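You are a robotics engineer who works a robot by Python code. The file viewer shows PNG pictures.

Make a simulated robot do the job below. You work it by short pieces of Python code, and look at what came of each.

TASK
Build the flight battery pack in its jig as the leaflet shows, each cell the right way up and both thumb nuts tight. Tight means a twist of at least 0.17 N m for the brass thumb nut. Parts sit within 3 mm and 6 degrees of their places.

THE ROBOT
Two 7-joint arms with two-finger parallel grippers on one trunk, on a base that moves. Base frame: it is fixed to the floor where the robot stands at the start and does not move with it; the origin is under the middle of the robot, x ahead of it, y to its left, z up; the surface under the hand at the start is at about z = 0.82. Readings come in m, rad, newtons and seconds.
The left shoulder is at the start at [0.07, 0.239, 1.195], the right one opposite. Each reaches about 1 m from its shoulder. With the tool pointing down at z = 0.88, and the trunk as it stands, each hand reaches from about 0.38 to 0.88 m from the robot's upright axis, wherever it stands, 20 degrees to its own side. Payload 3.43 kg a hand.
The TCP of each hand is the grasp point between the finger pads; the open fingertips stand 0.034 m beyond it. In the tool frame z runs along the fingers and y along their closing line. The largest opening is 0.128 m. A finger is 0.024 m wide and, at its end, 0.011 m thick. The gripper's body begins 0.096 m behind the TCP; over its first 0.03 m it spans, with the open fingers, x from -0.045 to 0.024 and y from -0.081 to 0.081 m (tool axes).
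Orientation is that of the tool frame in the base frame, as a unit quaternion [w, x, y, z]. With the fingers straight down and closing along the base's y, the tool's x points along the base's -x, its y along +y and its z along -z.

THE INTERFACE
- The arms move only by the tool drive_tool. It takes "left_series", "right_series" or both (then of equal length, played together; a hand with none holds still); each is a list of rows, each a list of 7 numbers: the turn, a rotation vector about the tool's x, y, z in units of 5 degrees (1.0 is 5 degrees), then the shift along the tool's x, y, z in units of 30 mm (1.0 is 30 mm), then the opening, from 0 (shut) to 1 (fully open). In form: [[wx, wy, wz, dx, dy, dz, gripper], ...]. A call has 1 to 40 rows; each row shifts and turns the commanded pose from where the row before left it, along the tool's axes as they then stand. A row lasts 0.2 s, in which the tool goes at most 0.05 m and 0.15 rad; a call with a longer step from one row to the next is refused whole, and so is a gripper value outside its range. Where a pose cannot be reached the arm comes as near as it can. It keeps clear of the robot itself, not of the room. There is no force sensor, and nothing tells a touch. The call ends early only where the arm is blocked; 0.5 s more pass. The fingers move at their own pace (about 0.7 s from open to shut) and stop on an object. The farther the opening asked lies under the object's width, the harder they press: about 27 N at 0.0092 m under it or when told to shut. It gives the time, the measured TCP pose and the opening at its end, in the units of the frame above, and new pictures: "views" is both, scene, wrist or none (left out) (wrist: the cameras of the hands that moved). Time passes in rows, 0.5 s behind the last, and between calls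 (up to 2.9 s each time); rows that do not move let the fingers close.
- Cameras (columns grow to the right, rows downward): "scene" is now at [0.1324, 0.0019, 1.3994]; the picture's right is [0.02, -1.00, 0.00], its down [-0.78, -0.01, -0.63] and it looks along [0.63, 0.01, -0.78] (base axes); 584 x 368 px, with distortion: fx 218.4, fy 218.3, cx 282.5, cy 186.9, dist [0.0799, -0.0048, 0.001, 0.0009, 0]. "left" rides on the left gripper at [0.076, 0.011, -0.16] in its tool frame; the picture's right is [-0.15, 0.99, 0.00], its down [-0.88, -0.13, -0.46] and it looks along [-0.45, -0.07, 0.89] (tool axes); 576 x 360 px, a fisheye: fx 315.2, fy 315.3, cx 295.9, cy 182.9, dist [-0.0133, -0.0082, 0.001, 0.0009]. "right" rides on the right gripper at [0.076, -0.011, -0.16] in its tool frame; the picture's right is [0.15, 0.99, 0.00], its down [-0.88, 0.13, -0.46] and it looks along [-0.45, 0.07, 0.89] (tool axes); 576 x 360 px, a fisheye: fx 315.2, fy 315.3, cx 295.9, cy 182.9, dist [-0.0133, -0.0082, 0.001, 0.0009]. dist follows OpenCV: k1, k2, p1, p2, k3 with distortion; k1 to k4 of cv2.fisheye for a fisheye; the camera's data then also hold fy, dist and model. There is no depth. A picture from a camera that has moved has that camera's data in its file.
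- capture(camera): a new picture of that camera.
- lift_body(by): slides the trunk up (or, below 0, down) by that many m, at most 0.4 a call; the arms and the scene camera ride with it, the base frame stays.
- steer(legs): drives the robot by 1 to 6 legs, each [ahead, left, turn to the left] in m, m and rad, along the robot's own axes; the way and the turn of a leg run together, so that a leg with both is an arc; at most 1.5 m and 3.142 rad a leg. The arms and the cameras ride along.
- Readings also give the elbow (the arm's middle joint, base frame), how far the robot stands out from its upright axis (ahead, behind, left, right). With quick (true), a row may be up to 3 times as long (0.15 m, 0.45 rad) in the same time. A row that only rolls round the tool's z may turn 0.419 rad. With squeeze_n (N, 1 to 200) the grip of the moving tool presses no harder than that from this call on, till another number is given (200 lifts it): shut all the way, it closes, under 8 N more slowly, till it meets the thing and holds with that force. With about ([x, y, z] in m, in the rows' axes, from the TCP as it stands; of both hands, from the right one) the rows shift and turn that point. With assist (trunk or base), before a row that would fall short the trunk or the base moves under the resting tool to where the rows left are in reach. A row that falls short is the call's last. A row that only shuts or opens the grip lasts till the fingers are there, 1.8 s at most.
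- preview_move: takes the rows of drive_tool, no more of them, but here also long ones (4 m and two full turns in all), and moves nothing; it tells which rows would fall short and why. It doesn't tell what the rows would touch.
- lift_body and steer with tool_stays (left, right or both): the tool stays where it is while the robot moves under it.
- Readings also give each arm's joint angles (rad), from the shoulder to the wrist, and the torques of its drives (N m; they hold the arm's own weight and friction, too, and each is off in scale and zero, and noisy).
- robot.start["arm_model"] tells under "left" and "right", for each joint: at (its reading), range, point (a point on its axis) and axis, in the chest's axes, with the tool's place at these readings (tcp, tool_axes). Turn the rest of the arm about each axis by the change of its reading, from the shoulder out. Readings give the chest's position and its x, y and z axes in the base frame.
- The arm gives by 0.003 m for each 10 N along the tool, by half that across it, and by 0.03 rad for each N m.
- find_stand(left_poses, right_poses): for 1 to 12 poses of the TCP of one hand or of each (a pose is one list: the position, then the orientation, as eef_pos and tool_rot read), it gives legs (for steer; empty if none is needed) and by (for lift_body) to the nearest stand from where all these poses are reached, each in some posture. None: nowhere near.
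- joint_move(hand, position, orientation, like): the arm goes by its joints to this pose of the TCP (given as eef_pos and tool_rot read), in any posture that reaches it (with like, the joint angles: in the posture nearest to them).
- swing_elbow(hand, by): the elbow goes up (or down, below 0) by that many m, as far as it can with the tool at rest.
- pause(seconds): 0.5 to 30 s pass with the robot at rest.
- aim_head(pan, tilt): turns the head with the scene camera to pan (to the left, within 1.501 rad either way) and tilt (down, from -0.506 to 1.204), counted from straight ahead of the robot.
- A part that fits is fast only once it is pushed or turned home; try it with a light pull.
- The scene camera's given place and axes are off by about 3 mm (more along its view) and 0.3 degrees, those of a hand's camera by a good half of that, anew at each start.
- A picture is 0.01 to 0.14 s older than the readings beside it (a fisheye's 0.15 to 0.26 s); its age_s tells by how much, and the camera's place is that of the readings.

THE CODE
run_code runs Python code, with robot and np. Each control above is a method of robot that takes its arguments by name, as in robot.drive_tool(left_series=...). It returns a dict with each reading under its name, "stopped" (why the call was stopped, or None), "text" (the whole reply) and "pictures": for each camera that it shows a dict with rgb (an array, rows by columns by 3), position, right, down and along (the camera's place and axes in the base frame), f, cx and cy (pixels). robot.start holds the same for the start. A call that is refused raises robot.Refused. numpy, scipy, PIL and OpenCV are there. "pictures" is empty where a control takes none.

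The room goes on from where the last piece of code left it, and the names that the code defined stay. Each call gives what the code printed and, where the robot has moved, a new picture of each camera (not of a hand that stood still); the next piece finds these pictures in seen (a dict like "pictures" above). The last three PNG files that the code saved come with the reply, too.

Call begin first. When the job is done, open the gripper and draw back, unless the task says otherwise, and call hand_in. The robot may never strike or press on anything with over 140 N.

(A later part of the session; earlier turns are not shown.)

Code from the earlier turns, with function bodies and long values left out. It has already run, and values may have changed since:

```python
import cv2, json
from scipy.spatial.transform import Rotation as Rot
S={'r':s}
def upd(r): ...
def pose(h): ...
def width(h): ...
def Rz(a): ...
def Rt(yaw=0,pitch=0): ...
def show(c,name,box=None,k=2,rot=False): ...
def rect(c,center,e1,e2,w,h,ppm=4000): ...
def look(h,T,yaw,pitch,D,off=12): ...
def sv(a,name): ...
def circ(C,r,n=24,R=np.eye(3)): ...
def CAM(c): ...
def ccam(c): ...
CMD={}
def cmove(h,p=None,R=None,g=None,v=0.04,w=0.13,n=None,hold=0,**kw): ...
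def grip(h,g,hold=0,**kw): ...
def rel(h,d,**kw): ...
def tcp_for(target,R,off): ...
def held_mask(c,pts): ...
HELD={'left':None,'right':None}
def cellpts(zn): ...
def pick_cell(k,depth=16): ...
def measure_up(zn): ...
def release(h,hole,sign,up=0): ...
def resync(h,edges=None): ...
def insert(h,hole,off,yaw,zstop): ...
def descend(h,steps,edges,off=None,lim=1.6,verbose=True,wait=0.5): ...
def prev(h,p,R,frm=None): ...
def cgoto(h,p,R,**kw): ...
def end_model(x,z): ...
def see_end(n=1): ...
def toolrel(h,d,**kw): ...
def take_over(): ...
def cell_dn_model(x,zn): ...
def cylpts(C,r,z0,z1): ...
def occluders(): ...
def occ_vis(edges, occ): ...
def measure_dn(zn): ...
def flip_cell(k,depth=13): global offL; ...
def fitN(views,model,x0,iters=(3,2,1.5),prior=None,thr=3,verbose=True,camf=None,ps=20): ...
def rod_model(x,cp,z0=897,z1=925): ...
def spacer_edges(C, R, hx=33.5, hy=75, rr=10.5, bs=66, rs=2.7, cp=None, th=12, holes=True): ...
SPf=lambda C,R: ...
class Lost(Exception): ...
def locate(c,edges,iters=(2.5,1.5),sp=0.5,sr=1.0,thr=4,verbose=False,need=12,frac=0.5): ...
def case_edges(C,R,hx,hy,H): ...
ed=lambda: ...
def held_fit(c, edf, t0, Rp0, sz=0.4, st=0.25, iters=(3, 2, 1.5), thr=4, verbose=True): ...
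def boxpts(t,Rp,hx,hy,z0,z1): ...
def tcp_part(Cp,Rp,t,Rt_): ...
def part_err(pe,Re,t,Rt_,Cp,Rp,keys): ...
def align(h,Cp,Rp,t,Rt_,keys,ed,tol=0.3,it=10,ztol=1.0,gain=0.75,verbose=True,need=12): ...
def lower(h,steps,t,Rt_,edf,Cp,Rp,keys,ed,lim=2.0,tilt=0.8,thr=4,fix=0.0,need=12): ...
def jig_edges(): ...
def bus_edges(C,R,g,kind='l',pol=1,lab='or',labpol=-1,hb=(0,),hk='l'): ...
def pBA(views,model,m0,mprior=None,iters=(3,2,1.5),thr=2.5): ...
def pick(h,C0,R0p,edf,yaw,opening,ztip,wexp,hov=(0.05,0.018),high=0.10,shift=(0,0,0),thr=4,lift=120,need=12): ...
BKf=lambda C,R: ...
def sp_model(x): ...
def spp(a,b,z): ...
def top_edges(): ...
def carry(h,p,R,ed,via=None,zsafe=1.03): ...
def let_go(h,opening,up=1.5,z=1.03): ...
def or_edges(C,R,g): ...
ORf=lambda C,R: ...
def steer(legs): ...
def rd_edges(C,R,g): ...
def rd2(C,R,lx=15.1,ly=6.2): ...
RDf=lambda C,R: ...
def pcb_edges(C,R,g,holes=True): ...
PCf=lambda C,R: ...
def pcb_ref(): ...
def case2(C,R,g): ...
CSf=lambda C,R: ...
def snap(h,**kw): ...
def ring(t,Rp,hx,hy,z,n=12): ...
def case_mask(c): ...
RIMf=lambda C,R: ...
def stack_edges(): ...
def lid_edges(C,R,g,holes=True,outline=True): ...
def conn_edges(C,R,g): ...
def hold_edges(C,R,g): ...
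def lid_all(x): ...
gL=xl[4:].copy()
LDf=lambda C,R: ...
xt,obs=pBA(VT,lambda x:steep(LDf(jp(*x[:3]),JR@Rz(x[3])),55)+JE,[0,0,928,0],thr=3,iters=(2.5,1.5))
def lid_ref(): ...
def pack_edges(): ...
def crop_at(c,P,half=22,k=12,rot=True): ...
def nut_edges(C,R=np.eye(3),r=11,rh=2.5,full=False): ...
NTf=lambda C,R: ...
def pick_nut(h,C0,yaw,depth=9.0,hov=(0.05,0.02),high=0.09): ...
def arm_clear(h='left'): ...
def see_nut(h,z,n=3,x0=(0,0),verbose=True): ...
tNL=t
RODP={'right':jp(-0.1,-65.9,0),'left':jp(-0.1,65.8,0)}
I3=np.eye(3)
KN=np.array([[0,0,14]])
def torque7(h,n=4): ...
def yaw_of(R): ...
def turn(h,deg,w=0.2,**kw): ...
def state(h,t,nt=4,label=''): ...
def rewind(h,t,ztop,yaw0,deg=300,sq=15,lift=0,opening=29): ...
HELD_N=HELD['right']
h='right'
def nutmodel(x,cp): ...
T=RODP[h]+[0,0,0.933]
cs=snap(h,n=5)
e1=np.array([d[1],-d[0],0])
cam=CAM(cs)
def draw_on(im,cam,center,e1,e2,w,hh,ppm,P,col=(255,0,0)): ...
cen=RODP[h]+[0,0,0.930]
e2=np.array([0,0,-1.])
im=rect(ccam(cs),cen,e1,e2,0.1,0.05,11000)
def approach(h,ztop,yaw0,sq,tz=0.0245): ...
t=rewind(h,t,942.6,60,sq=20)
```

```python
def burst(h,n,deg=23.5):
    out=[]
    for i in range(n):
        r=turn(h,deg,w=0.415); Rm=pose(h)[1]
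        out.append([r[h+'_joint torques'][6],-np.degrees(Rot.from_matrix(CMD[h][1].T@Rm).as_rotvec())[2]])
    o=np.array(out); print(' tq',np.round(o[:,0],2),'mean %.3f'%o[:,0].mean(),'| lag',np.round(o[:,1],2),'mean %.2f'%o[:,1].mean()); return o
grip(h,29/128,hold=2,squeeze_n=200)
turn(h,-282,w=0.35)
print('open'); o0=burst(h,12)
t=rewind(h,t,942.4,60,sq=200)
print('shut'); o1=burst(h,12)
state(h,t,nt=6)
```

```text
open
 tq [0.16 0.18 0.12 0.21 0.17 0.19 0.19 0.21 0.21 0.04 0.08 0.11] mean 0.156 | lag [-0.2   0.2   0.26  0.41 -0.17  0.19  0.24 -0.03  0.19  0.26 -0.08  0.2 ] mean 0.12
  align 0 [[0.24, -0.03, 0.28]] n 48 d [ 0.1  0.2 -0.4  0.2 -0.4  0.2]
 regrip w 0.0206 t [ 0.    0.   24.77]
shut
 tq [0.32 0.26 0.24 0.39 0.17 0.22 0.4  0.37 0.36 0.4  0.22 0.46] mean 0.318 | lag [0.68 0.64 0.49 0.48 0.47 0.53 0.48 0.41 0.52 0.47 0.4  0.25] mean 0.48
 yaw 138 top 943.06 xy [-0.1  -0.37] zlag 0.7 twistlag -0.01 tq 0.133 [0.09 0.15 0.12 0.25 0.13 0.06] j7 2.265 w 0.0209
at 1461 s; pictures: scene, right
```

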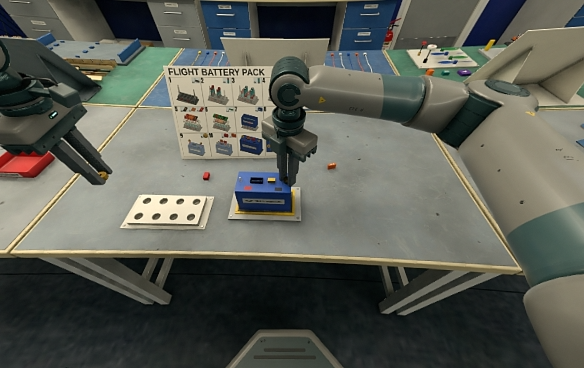

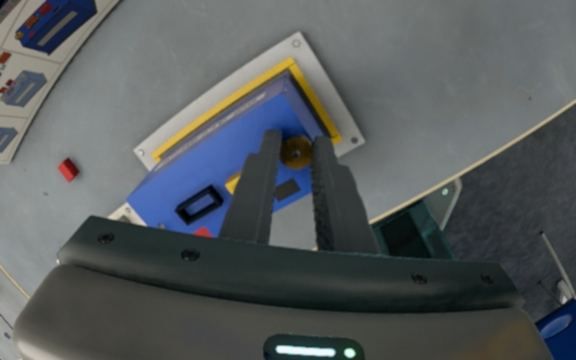

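```python
c=snap(h,n=1,wait=0); pe,Re=locate(c,pack_edges())
grip(h,29/128,hold=2,squeeze_n=200); rel(h,(0,0,45),v=0.01); HELD[h]=None
turn(h,-282,w=0.35); print(yaw_of(CMD[h][1]),S['r']['right_joint angles'])
p,R=look(h,T,60,55,0.265,off=25)
cgoto(h,[0.53,-0.10,1.02],Rt(60,0),g=0.45)
cgoto(h,p+[0,0,0.05],R); cgoto(h,p,R)
cs2=snap(h,n=5)
def sideimg(c,hh=h):
    cam=CAM(c); cen=RODP[hh]+[0,0,0.930]; d=cen-cam['position']; d[2]=0; d/=np.linalg.norm(d); e1=np.array([d[1],-d[0],0])
    return rect(ccam(c),cen,e1,np.array([0,0,-1.]),0.08,0.04,12000)
A,B=sideimg(cs),sideimg(cs2); sv(np.vstack([A,B]),'c3.png')
def shift(A,B,box):
    x0,y0,x1,y1=box; a=A[y0:y1,x0:x1].astype(np.float32); res=cv2.matchTemplate(B[max(0,y0-30):y1+30,max(0,x0-30):x1+30].astype(np.float32),a,cv2.TM_SQDIFF)
    iy,ix=np.unravel_index(res.argmin(),res.shape); return ((ix-min(30,x0))/12,(iy-min(30,y0))/12)
print('nut',shift(A,B,(400,80,640,240)),'conn',shift(A,B,(180,40,320,220)),'lid edge',shift(A,B,(40,290,360,400)),shift(A,B,(620,260,850,340)))
```

```text
59.80188358836605 [1.562, 0.316, -1.41, 1.847, -1.536, 1.719, -2.655]
nut (np.float64(1.6666666666666667), np.float64(0.5833333333333334)) conn (np.float64(2.0833333333333335), np.float64(-0.8333333333333334)) lid edge (np.float64(1.5833333333333333), np.float64(-0.5833333333333334)) (np.float64(2.5), np.float64(-0.5))
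at 1472 s; pictures: scene, right, c3.png
```

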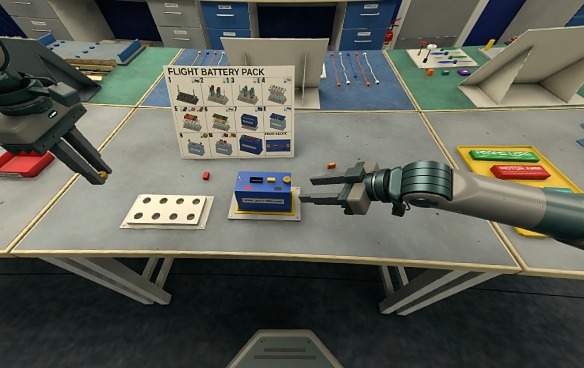

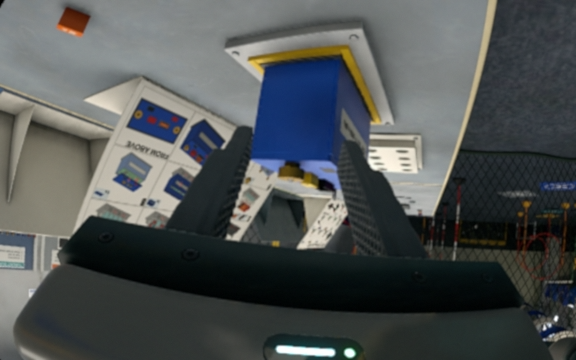

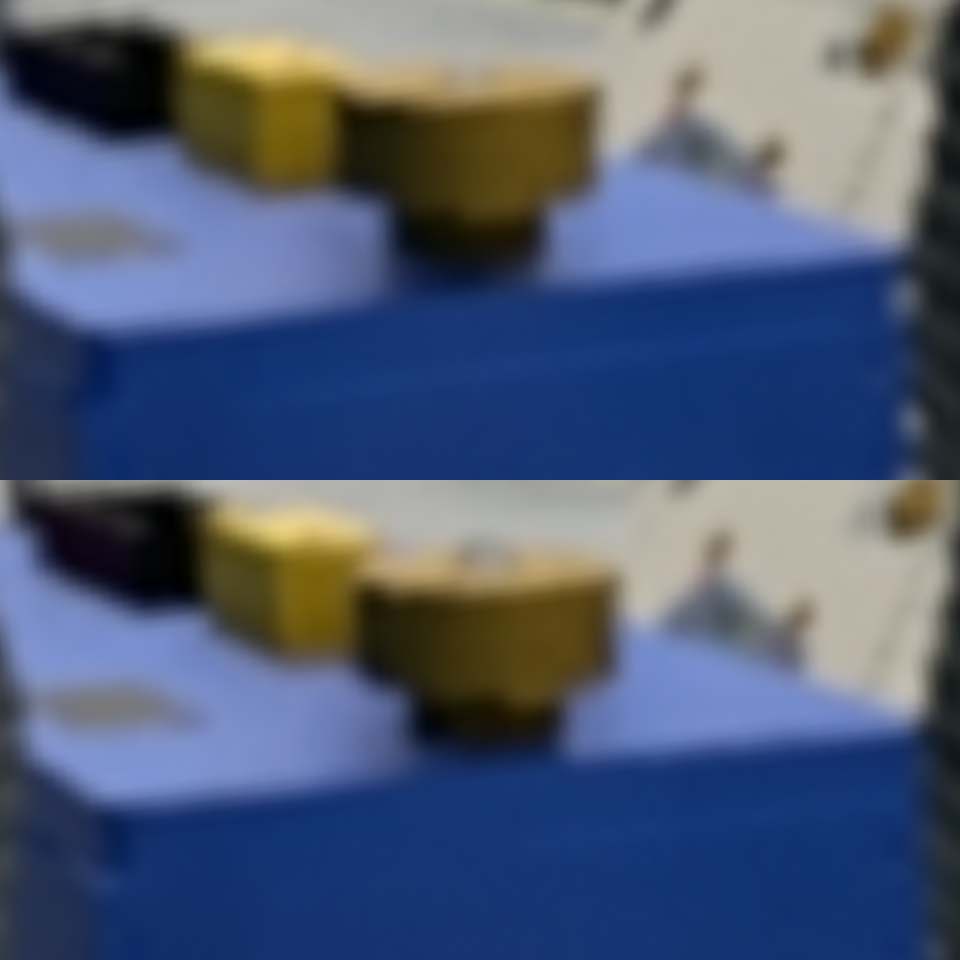

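```python
cgoto(h,CMD[h][0]+[0,-0.01,0.06],CMD[h][1]); cgoto(h,[0.54,-0.06,1.03],Rt(60,0),g=29/128)
t=approach(h,942.0,60,200)
o2=burst(h,13)
c=snap(h,n=1,wait=0); pe,Re=locate(c,pack_edges())
grip(h,29/128,hold=2,squeeze_n=200); rel(h,(0,0,45),v=0.01); HELD[h]=None
turn(h,-305.5,w=0.35); print(yaw_of(CMD[h][1]),S['r']['right_joint angles'])
p,R=look(h,T,60,55,0.265,off=25)
cgoto(h,[0.53,-0.10,1.02],Rt(60,0),g=0.45)
cgoto(h,p+[0,0,0.05],R); cgoto(h,p,R)
cs3=snap(h,n=5)
A,B=sideimg(cs2),sideimg(cs3); sv(np.vstack([A,B]),'c4.png')
print('nut',shift(A,B,(400,80,640,240)),'conn',shift(A,B,(180,40,320,220)),'lid edge',shift(A,B,(40,290,360,400)),shift(A,B,(620,240,850,340)))
```

```text
align 2 [[0.39, -0.19, -0.9]] n 51 d [-0.2  0.4 -0.3  0.4 -0.   0.4]
  align 5 [[-0.43, 0.03, 0.51]] n 49 d [ 0.3  0.6 -0.4  0.6 -0.9  0.2]
 grip w 0.0207 t [ 0.    0.   25.44]
 tq [0.36 0.26 0.19 0.29 0.25 0.43 0.33 0.33 0.35 0.43 0.16 0.25 0.21] mean 0.295 | lag [ 0.2   0.19 -0.08  0.15  0.09  0.14  0.25  0.18  0.07  0.02  0.42  0.14  0.13] mean 0.15
60.02570642171463 [1.573, 0.318, -1.426, 1.852, -1.532, 1.703, -2.653]
nut (np.float64(-0.08333333333333333), np.float64(1.5833333333333333)) conn (np.float64(0.0), np.float64(1.6666666666666667)) lid edge (np.float64(-0.16666666666666666), np.float64(1.6666666666666667)) (np.float64(-0.75), np.float64(1.5833333333333333))
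at 1510 s; pictures: scene, c4.png
```

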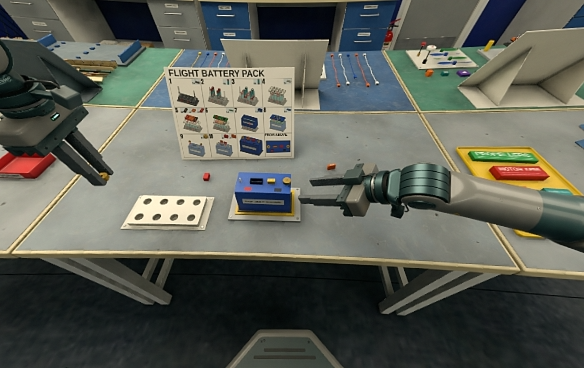

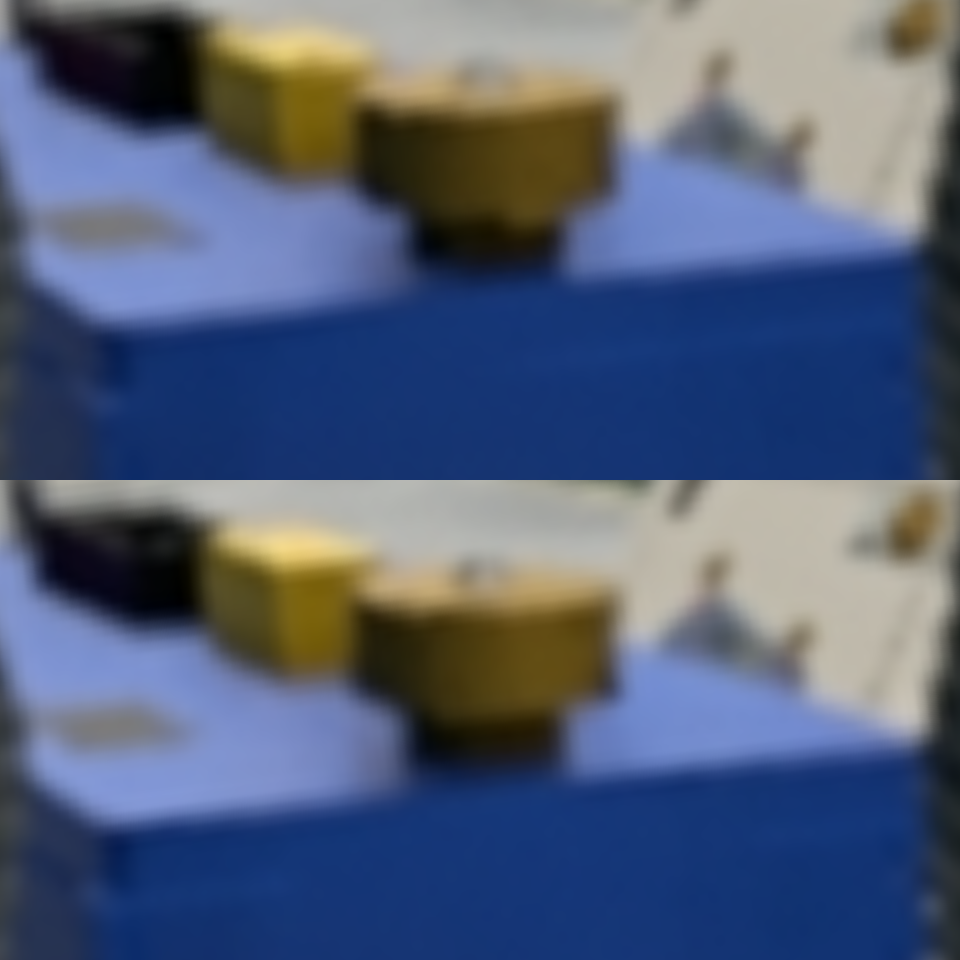

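```python
cgoto(h,CMD[h][0]+[0,-0.03,0.07],CMD[h][1]); cgoto(h,[0.56,-0.22,1.03],Rt(0,0),g=0.3)
h='left'; c=snap(h,n=3); print(HELD[h] is None, tNL, width(h)); show(c,'d0.png',k=2)
tl,Rl,ob=held_fit(c,NTf,tNL,I3); print(tl)
```

```text
False [-0.0005  0.0002  0.0241] 0.0206
 fit [ 0.02 -0.03 -0.04  0.   -0.02  0.  ] n 24 / 44 med 0.19
[-0.0005  0.0001  0.0241]
at 1514 s; pictures: scene, right, d0.png
```

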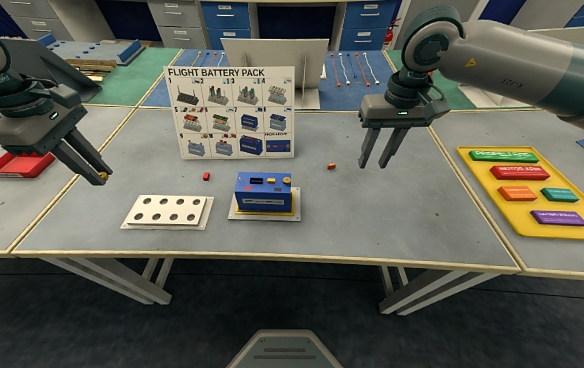

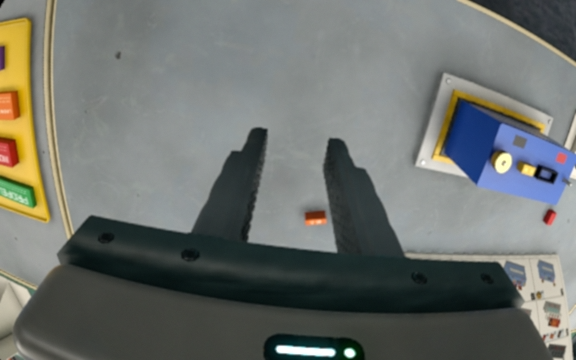

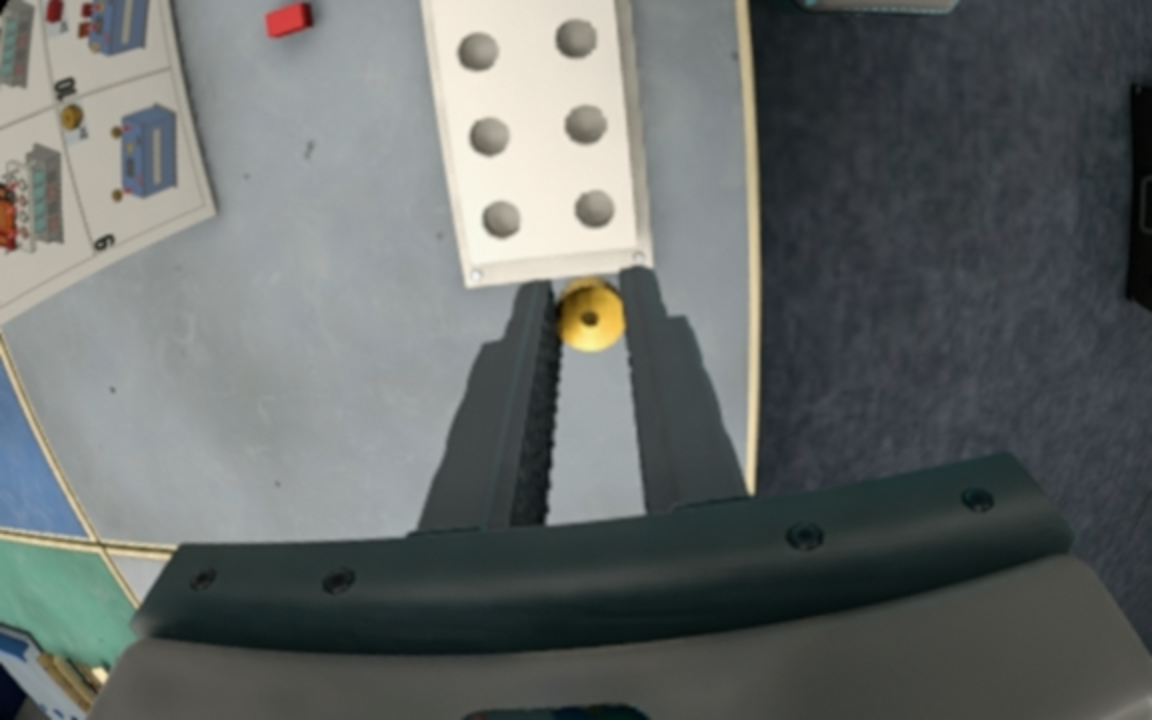

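```python
import linecache,ast
nut_approach=approach
srcs=[]
for k,v in linecache.cache.items():
    if len(v)==4 and any('def approach(h,pg' in l for l in v[2]):
        s=''.join(v[2])
        for nd in ast.parse(s).body:
            if isinstance(nd,ast.FunctionDef) and nd.name=='approach': srcs.append((k,ast.get_source_segment(s,nd)))
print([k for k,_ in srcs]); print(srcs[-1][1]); exec(srcs[-1][1],globals())
h='left'; t=tNL.copy(); HELD[h]=HELD_N
Cp=RODP[h]+[0,0,0.9615]; R=Rt(250,0); p,R=tcp_part(Cp,R,t,I3)
carry(h,p,R,pack_edges,via=[([0.53,0.28,1.04],Rt(170,0))],zsafe=1.04)
good,c,pe,Re,E=align(h,Cp,R,t,I3,KN,pack_edges,tol=0.25,it=8)
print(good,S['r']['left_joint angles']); show(c,'d1.png',box=(200,60,400,240),k=5)
```

```text
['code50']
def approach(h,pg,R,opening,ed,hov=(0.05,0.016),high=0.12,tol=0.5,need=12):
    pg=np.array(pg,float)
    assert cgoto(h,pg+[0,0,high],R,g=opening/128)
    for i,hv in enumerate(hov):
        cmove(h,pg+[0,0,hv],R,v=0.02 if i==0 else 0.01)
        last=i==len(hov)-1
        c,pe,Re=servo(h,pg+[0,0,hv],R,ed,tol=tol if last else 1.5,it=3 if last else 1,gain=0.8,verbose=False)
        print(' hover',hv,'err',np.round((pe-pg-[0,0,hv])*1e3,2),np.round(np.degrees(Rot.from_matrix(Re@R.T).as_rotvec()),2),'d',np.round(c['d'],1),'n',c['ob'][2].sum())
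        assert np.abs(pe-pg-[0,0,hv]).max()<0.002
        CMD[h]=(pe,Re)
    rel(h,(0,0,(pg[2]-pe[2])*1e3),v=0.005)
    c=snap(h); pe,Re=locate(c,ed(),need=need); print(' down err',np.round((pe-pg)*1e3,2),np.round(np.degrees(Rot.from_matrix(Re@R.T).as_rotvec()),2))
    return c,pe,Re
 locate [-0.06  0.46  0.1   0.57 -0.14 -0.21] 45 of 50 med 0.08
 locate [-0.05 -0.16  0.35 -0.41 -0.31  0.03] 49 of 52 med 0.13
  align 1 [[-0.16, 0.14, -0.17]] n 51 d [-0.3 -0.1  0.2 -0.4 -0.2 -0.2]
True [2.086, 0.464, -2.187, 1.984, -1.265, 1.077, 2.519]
at 1527 s; pictures: scene, left, d1.png
```

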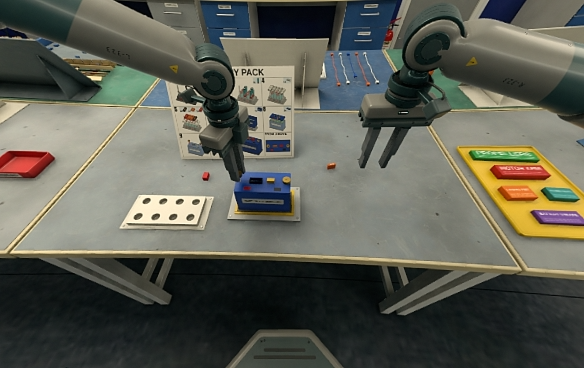

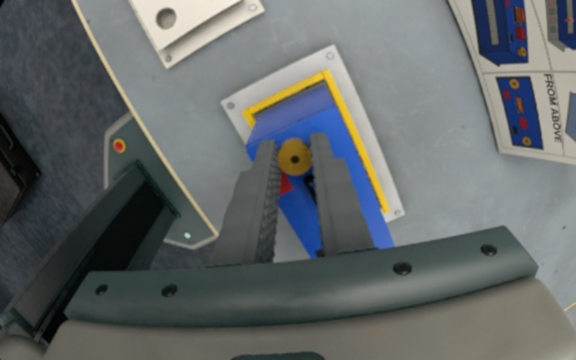

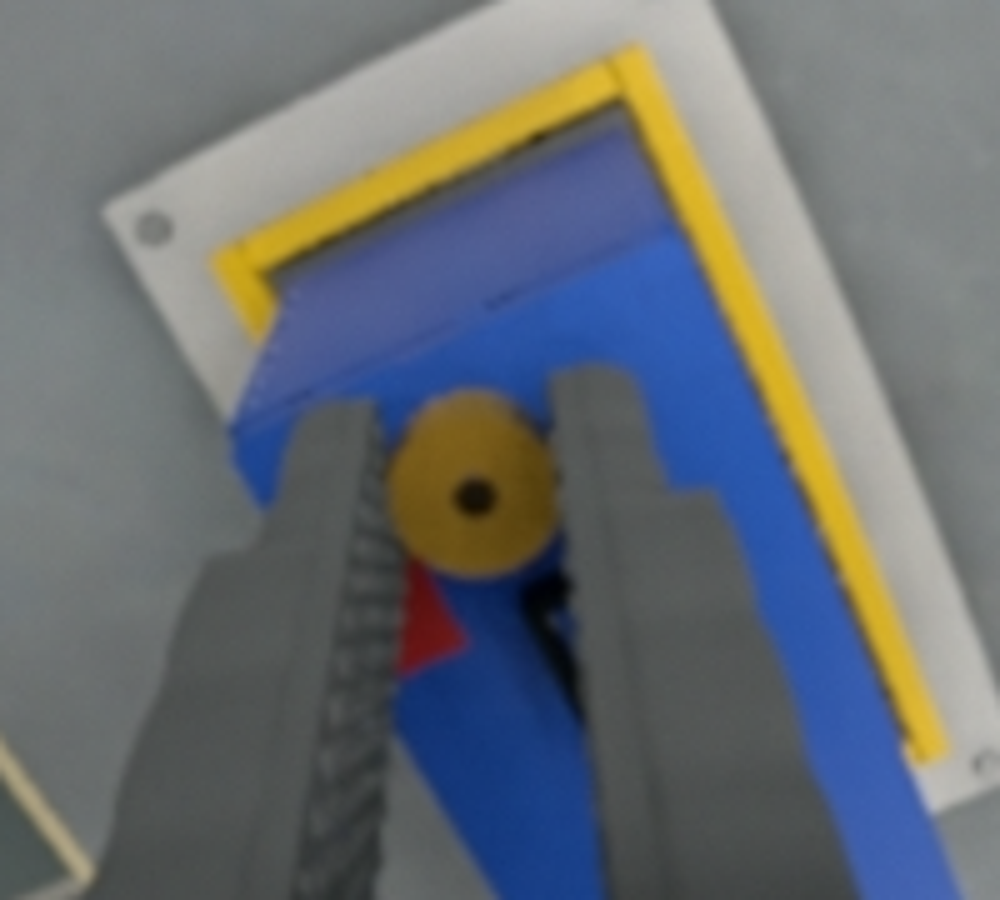

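```python
ok,c,pe,Re=lower(h,[1.5,1.5,1.2,1.2,1.2,1.2,1.5,1.5,1.5,1.5,1.2,1.2,1.2,1.2],t,I3,NTf,Cp,R,KN,pack_edges,lim=1.6,tilt=3.0,fix=0.5)
print(ok); show(c,'d2.png',box=(200,60,400,240),k=5)
```

```text
down 1.5 lag z -0.7 z 959.1 xy [[0.18, 0.57]] slip [ 0.1 -0.1 -0.1] tilt [-0.1 -0.4  0. ] w 0.0206
  down 1.5 lag z 0.0 z 958.4 xy [[-0.7, -0.39]] slip [ 0.2 -0.  -0.1] tilt [-0.1 -0.3  0. ] w 0.0206
  down 1.2 lag z 0.7 z 957.8 xy [[0.4, 0.09]] slip [ 0.1 -0.  -0.1] tilt [-0.  -0.4  0. ] w 0.0206
  down 1.2 lag z 0.2 z 956.1 xy [[0.17, -0.15]] slip [ 0.1 -0.2 -0.1] tilt [-0.3 -0.5  0. ] w 0.0206
  down 1.2 lag z 0.6 z 955.3 xy [[0.15, 0.01]] slip [ 0.1 -0.2 -0.1] tilt [-0.2 -0.4  0. ] w 0.0206
  down 1.2 lag z 0.1 z 953.7 xy [[-0.29, -0.31]] slip [ 0.2 -0.1 -0.1] tilt [ 0.1 -0.4  0. ] w 0.0206
  down 1.5 lag z -0.3 z 951.8 xy [[-0.1, -0.11]] slip [-0.  -0.2 -0. ] tilt [-0.2  0.2 -0. ] w 0.0206
  down 1.5 lag z 0.2 z 950.8 xy [[0.1, -0.09]] slip [-0.  -0.1 -0. ] tilt [ 0.1  0.  -0.1] w 0.0206
  down 1.5 lag z 0.3 z 949.3 xy [[0.24, 0.07]] slip [ 0.  -0.1 -0.1] tilt [-0.  -0.1  0. ] w 0.0206
  down 1.5 lag z 0.5 z 948.1 xy [[-0.24, -0.15]] slip [-0.  -0.2 -0.1] tilt [-0.2 -0.1  0. ] w 0.0206
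  down 1.2 lag z 0.3 z 946.6 xy [[-0.2, -0.19]] slip [-0.  -0.2 -0. ] tilt [-0.3  0.1  0.2] w 0.0206
  down 1.2 lag z 0.5 z 945.7 xy [[0.21, 0.04]] slip [-0.5 -0.2  0. ] tilt [ -0.1   0.4 -14.3] w 0.0206
False
at 1539 s; pictures: scene, left, d2.png
```

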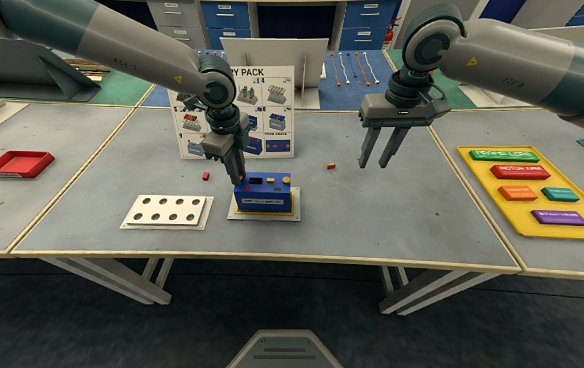

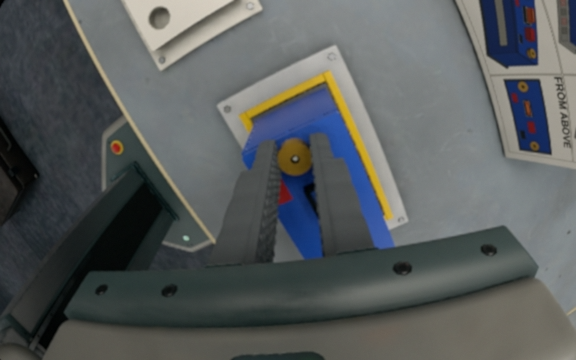

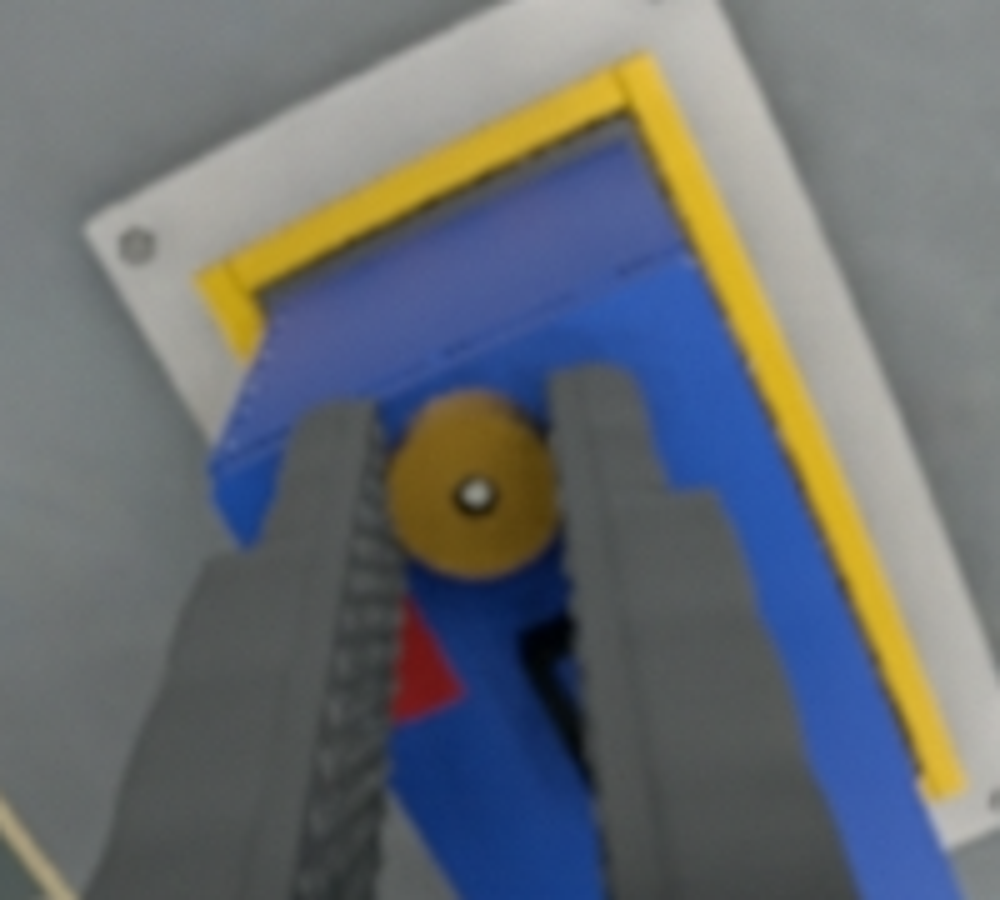

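```python
ok,c,pe,Re=lower(h,[0.8,0.8,0.8],t,I3,None,Cp,R,KN,pack_edges,lim=1.0,tilt=30)
print(ok)
state(h,t,nt=0)
```

```text
down 0.8 lag z -0.0 z 944.8 xy [[0.14, -0.1]] slip [0. 0. 0.] tilt [0. 0. 0.] w 0.0206
  down 0.8 lag z 0.6 z 944.6 xy [[-0.11, -0.04]] slip [0. 0. 0.] tilt [0. 0. 0.] w 0.0206
  down 0.8 lag z 1.4 z 944.6 xy [[-0.12, -0.0]] slip [0. 0. 0.] tilt [0. 0. 0.] w 0.0206
False
 yaw -110 top 944.65 xy [-0.18 -0.02] zlag 2.2 twistlag 0.01 tq nan [nan] j7 2.534 w 0.0206
at 1542 s; pictures: scene
```

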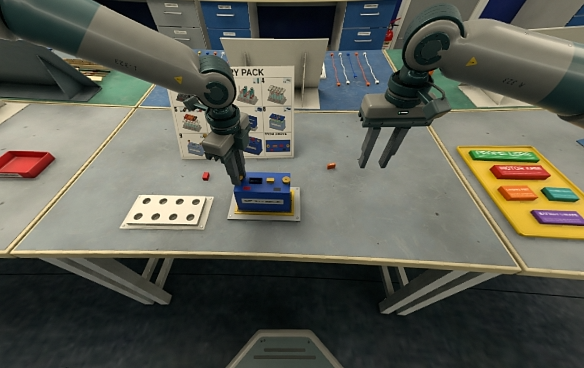

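```python
def turn_about(h,deg,t,w=0.2):
    p0,R0=CMD[h]; R1=R0@Rz(deg); tt=np.array([t[0],t[1],0]); return cmove(h,p0+R0@tt-R1@tt,R1,w=w)
rel(h,(0,0,0.5))
for k in range(5):
    turn_about(h,58,t); c,pe,Re,tq=state(h,t,nt=0,label=str(58*(k+1)))
show(c,'d3.png',box=(200,60,400,240),k=5)
```

```text
58 yaw -168 top 944.71 xy [-0.49  0.14] zlag 1.8 twistlag 0.16 tq nan [nan] j7 1.545 w 0.0206
116 yaw 134 top 944.27 xy [-0.47  0.19] zlag 1.3 twistlag 0.26 tq nan [nan] j7 0.546 w 0.0206
174 yaw 76 top 943.57 xy [-0.19  0.32] zlag 0.6 twistlag -0.08 tq nan [nan] j7 -0.456 w 0.0206
232 yaw 18 top 943.94 xy [0.04 0.12] zlag 1.0 twistlag -0.03 tq nan [nan] j7 -1.459 w 0.0206
290 yaw -40 top 944.23 xy [-0.03  0.26] zlag 1.3 twistlag 0.11 tq nan [nan] j7 -2.464 w 0.0206
at 1554 s; pictures: scene, left, d3.png
```

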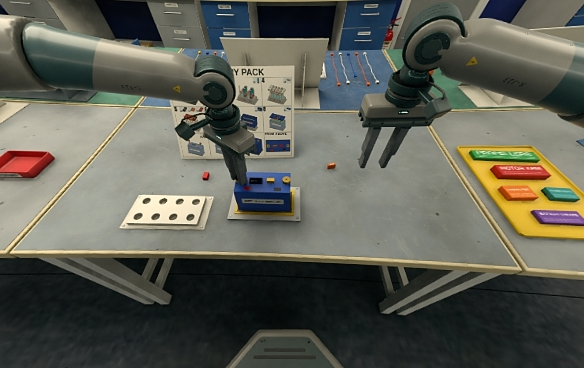

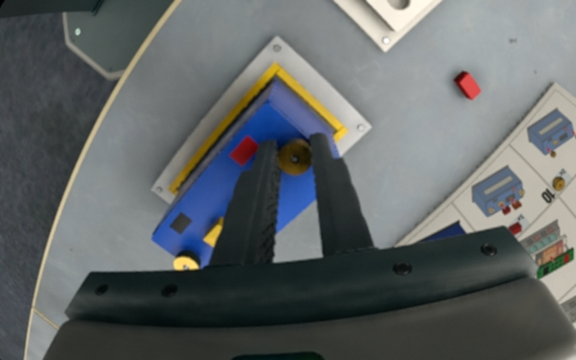

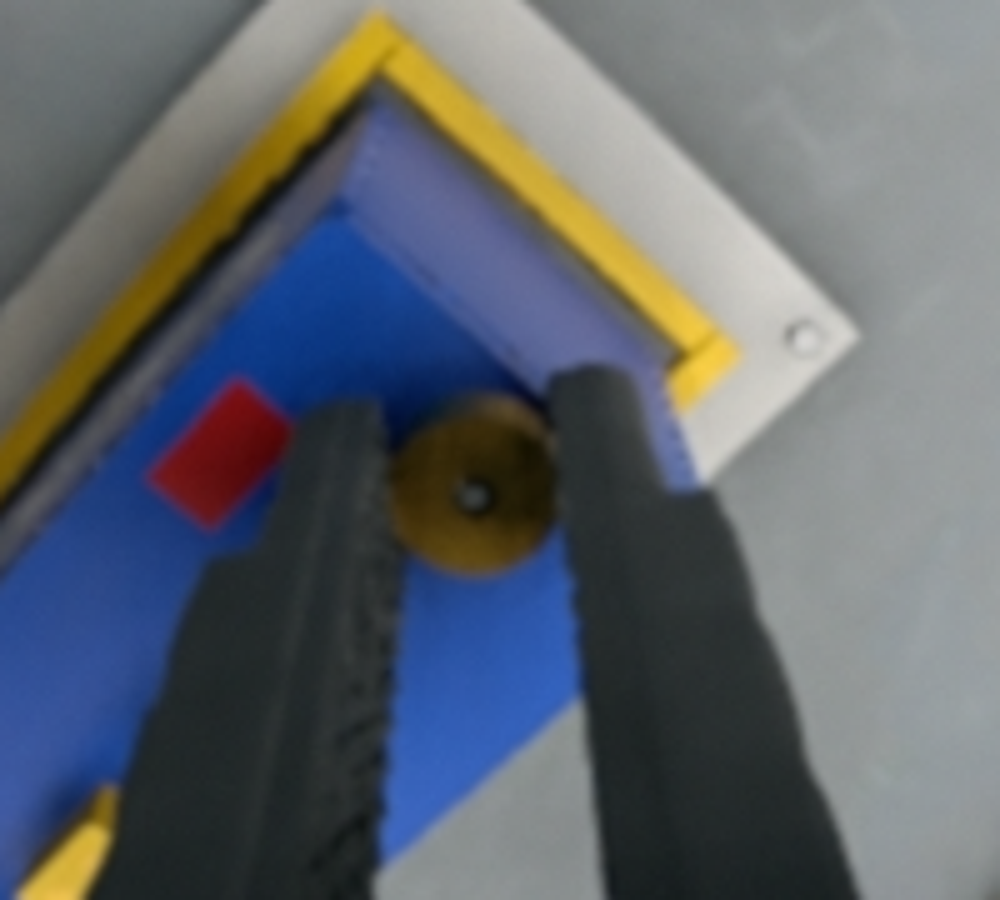

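```python
for s,zt in enumerate((944.1,943.5,942.9)):
    t=rewind(h,t,zt,250,deg=290,sq=20,lift=6,opening=27)
    rel(h,(0,0,-0.4))
    turn(h,145); state(h,t,nt=0,label='s%d a'%s)
    r=turn(h,145); print('  tq',r['left_joint torques'][6]); c,pe,Re,tq=state(h,t,nt=0,label='s%d b'%s)
```

```text
align 5 [[0.58, 0.06, 0.15]] n 70 d [-0.5 -0.3  0.  -0.2  0.6 -0.2]
 regrip w 0.0212 t [ 0.    0.   24.06]
s0 a yaw 105 top 943.57 xy [-0.04  0.01] zlag -0.3 twistlag 0.35 tq nan [nan] j7 0.049 w 0.0212
  tq 0.04
s0 b yaw -40 top 942.98 xy [ 0.05 -0.14] zlag -0.9 twistlag 0.30 tq nan [nan] j7 -2.466 w 0.0212
  align 5 [[0.78, 0.07, 0.96]] n 70 d [-0.9 -0.1  0.3 -0.6  0.1 -0.6]
 regrip w 0.021 t [ 0.   0.  25.1]
s1 a yaw 105 top 943.40 xy [ 0.29 -0.91] zlag 0.4 twistlag 0.29 tq nan [nan] j7 0.044 w 0.021
  tq -0.13
s1 b yaw -40 top 942.84 xy [-0.19  0.2 ] zlag -0.2 twistlag 0.22 tq nan [nan] j7 -2.473 w 0.021
  align 0 [[0.21, -0.11, -0.01]] n 69 d [-0.3  0.5  0.1  0.  -0.6 -0.4]
 regrip w 0.021 t [ 0.    0.   25.06]
s2 a yaw 105 top 943.00 xy [ 0.09 -0.2 ] zlag 0.5 twistlag -0.23 tq nan [nan] j7 0.051 w 0.021
  tq -0.03
s2 b yaw -40 top 942.09 xy [ 0.32 -0.52] zlag -0.5 twistlag -0.11 tq nan [nan] j7 -2.463 w 0.021
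at 1615 s; pictures: scene
```

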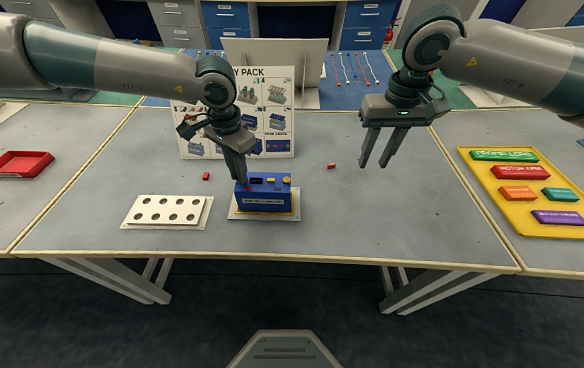

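```python
t=rewind(h,t,942.3,250,deg=290,sq=200,lift=6,opening=27)
oL1=burst(h,12,deg=23.9); state(h,t,nt=6)
t=rewind(h,t,942.0,250,deg=286.8,sq=200,lift=6,opening=27)
oL2=burst(h,12,deg=23.9); state(h,t,nt=6)
```

```text
align 0 [[-0.33, -0.22, -0.21]] n 67 d [-0.4  0.3  0.3 -0.1 -0.4 -0.4]
 regrip w 0.0211 t [ 0.    0.   25.26]
 tq [ 0.   -0.08 -0.02 -0.12  0.04 -0.08  0.03 -0.01 -0.1  -0.09 -0.07  0.  ] mean -0.042 | lag [0.11 0.   0.04 0.11 0.01 0.13 0.38 0.18 0.32 0.3  0.32 0.38] mean 0.19
 yaw -37 top 942.23 xy [-0.41  0.09] zlag 0.4 twistlag 0.24 tq 0.032 [-0.04  0.07  0.02  0.05  0.09  0.  ] j7 -2.412 w 0.0211
  align 0 [[0.05, 0.11, 0.34]] n 68 d [ 0.3 -0.2 -0.  -0.7 -0.8  0.1]
 regrip w 0.0205 t [ 0.    0.   26.02]
 tq [-0.07 -0.13 -0.09 -0.03 -0.12 -0.11 -0.17  0.   -0.02  0.05 -0.01 -0.27] mean -0.081 | lag [0.49 0.35 0.61 0.71 0.49 0.57 0.74 0.71 0.55 0.54 0.56 0.5 ] mean 0.57
 yaw -36 top 941.58 xy [-0.15  0.06] zlag -0.0 twistlag 0.62 tq 0.010 [-0.02  0.09  0.06 -0.02  0.03 -0.08] j7 -2.407 w 0.0212
at 1663 s; pictures: scene, left
```

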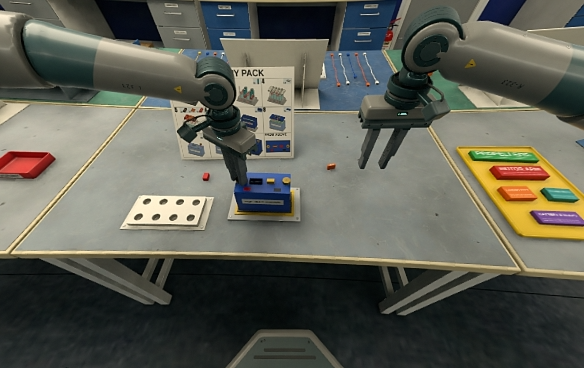

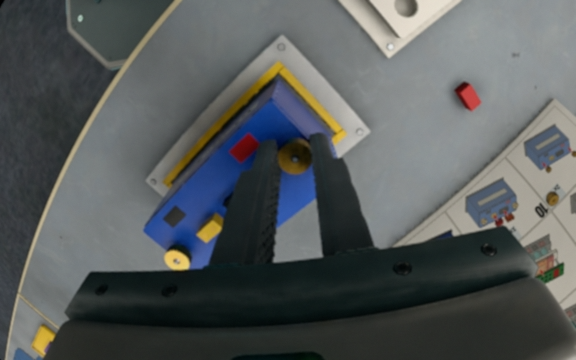

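```python
def decay(h,n,deg=23.9,w=0.419):
    out=[]
    for i in range(n):
        r0=turn(h,deg,w=w); r1=upd(robot.pause(seconds=0.5)); r2=upd(robot.pause(seconds=2.0))
        row=[]
        for r in (r0,r1,r2):
            q=r[h+'_tool_rot']; Rm=Rot.from_quat([q[1],q[2],q[3],q[0]]).as_matrix()
            row+=[r['clock'],r[h+'_joint angles'][6],r[h+'_joint torques'][6],-Rot.from_matrix(CMD[h][1].T@Rm).as_rotvec()[2]]
        out.append(row)
    o=np.array(out)
    print(' dt',np.round((o[:,4]-o[:,0]).mean(),2),np.round((o[:,8]-o[:,0]).mean(),2))
    print(' j7 rest-first',np.round(o[:,9]-o[:,1],3),'mean %.4f'%(o[:,9]-o[:,1]).mean(),' rest-second mean %.4f'%(o[:,9]-o[:,5]).mean())
    print(' tq',np.round(o[:,[2,6,10]].mean(0),3),' lag',np.round(o[:,[3,7,11]].mean(0),4)); return o
grip(h,27/128,hold=2,squeeze_n=200); rel(h,(0,0,6),v=0.005); turn(h,-286.8,w=0.35)
print('free'); dF=decay(h,12)
rel(h,(0,0,0)); t=rewind(h,t,942.0,250,deg=286.8,sq=200,lift=0,opening=27)
print('nut'); dN=decay(h,12); state(h,t,nt=0)
```

```text
free
 dt 0.5 2.5
 j7 rest-first [0.002 0.002 0.001 0.    0.    0.002 0.001 0.002 0.    0.    0.002 0.002] mean 0.0012  rest-second mean 0.0004
 tq [-0.011  0.096  0.052]  lag [0.0067 0.0075 0.0085]
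  align 0 [[-0.02, 0.05, -0.11]] n 67 d [ 0.2 -0.6 -0.2 -0.9 -0.5  0.2]
 regrip w 0.021 t [ 0.    0.   26.05]
nut
 dt 0.5 2.5
 j7 rest-first [ 0.    -0.002 -0.003 -0.003 -0.002 -0.003  0.    -0.003 -0.001 -0.002 -0.002  0.   ] mean -0.0018  rest-second mean 0.0001
 tq [-0.109 -0.042  0.001]  lag [0.0091 0.007  0.0069]
 yaw -36 top 942.11 xy [-0.17  0.31] zlag 0.3 twistlag 0.48 tq nan [nan] j7 -2.403 w 0.0206
at 1758 s; pictures: scene
```

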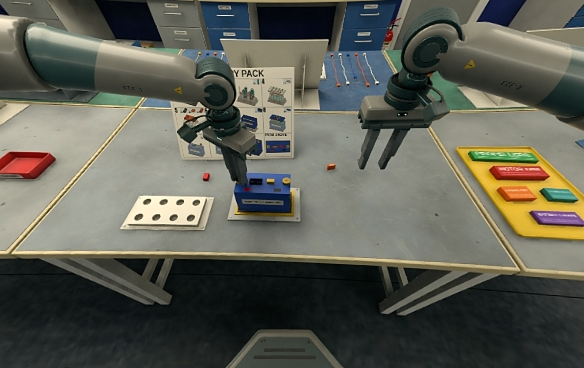

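```python
grip(h,26/128,hold=2,squeeze_n=200); rel(h,(0,0,3.5),v=0.004)
c=snap(h,n=1); CMD[h]=locate(c,pack_edges())
w=grip(h,0,hold=10,squeeze_n=8); print('w',w)
c=snap(h,n=1); pe0,Re=locate(c,pack_edges()); z0=pose(h)[0][2]; cz0=CMD[h][0][2]; print('tip z',(pe0[2]-0.034)*1e3)
for k in range(9):
    r=rel(h,(0,0,-1.0),v=0.003); z1=pose(h)[0][2]
    c=snap(h,n=1,wait=0); pe,Re=locate(c,pack_edges())
    print(k+1,'moved (reading) %.1f (camera) %.1f lag %.1f'%((z0-z1)*1e3,(pe0[2]-pe[2])*1e3,((z1-z0)-(CMD[h][0][2]-cz0))*1e3),'w',width(h),r['stopped'])
    if (pe0[2]-pe[2])>0.0033 or r['stopped']: break
r=upd(robot.pause(seconds=3)); print('after 3 s moved %.1f'%((z0-pose(h)[0][2])*1e3))
lagz=(pose(h)[0][2]-z0)-(CMD[h][0][2]-cz0); rel(h,(0,0,lagz*1e3),v=0.003)
```

```text
w 0.0209
tip z 936.8215734706342
1 moved (reading) 0.0 (camera) -0.0 lag 1.0 w 0.0209 None
2 moved (reading) 0.0 (camera) -0.0 lag 2.0 w 0.0209 None
3 moved (reading) 2.4 (camera) 1.3 lag 0.6 w 0.021 None
4 moved (reading) 1.4 (camera) 1.4 lag 2.6 w 0.0212 None
5 moved (reading) 1.6 (camera) 2.0 lag 3.4 w 0.021 None
6 moved (reading) 2.8 (camera) 2.6 lag 3.2 w 0.0212 None
7 moved (reading) 3.6 (camera) 3.8 lag 3.4 w 0.0213 None
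after 3 s moved 3.9
at 1771 s; pictures: scene
```

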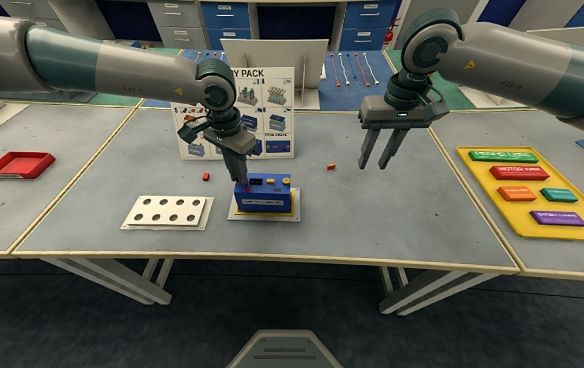

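```python
grip(h,26/128,hold=2,squeeze_n=200); rel(h,(0,0,10),v=0.005); rel(h,(0,0,40),v=0.02); HELD[h]=None
TL=RODP[h]+[0,0,0.933]
pL,RL=look(h,TL,-45,55,0.27,off=25); print(np.round(pL,3),np.round(pL+RL@[0,0,0.034],3),np.round(pL+RL@[0.076,0.011,-0.16],3))
cgoto(h,[0.52,0.21,1.03],Rt(-40,0),g=0.45)
for yw in (-45,-55,-65):
    pL,RL=look(h,TL,yw,50,0.27,off=25); print(yw,np.round(pL+RL@[0,0,0.034],3),prev(h,pL,RL)[:250])
```

```text
[0.501 0.191 0.95 ] [0.521 0.172 0.931] [0.386 0.323 0.98 ]
-45 [0.521 0.172 0.936] left hand would fall short: row 6 (row 6: joint 4 at its end (1 is at the shoulder); short by 0.013 m and 0.14 rad; the last pose is in reach with the trunk moved by 0.05 m; with assist the robot looks for a place from which the rows are in reach)
-55 [0.53  0.179 0.936] every row is in reach
-65 [0.54  0.184 0.936] left hand would fall short: row 7 (row 7: joint 3, 7 at its end (1 is at the shoulder); short by 0.005 m and 0.07 rad; another posture of the arm reaches the last pose; with assist the robot looks for a place from which the rows are in reach)
at 1775 s; pictures: scene, left
```

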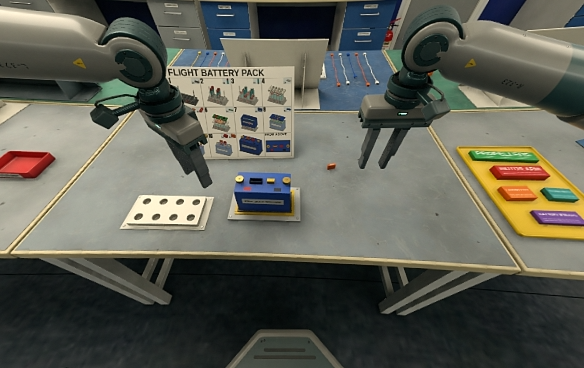

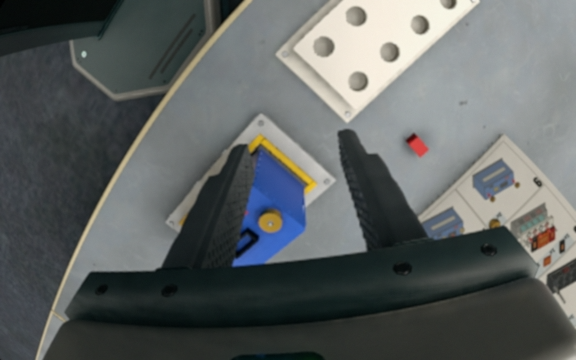

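```python
pL,RL=look(h,TL,-55,50,0.27,off=25)
def side_left():
    assert cgoto(h,[0.52,0.21,1.03],Rt(-40,0),g=0.45)
    assert cgoto(h,pL+[0,0,0.05],RL); assert cgoto(h,pL,RL)
    c=snap(h,n=5)
    assert cgoto(h,pL+[0,0.01,0.06],RL); assert cgoto(h,[0.53,0.19,1.03],Rt(-40,0)); return c
cl1=side_left()
assert cgoto(h,[0.55,0.15,1.03],Rt(60,0),g=27/128); assert cgoto(h,[0.56,0.13,1.03],Rt(160,0)); assert cgoto(h,[0.564,0.125,1.02],Rt(250,0))
t=nut_approach(h,942.0,250,200)
turn(h,145,w=0.15); print(width(h)); turn(h,145,w=0.3); print(width(h)); state(h,t,nt=0)
grip(h,26/128,hold=2,squeeze_n=200); rel(h,(0,0,10),v=0.005); rel(h,(0,0,40),v=0.02); HELD[h]=None
cl2=side_left()
A,B=sideimg(cl1,'left'),sideimg(cl2,'left'); sv(np.vstack([A,B]),'e0.png'); show(cl2,'e1.png',rot=True)
```

```text
align 0 [[0.22, -0.07, -0.65]] n 78 d [ 0.1 -0.5 -0.  -0.4 -0.3  0.2]
  align 1 [[-0.19, 0.04, -0.19]] n 68 d [-0.   0.3  0.3  0.2 -0.4 -0. ]
 grip w 0.0207 t [ 0.    0.   24.45]
0.0208
0.021
 yaw -40 top 942.03 xy [ 0.34 -0.31] zlag 0.2 twistlag 0.27 tq nan [nan] j7 -2.459 w 0.021
at 1816 s; pictures: scene, left, e0.png, e1.png
```

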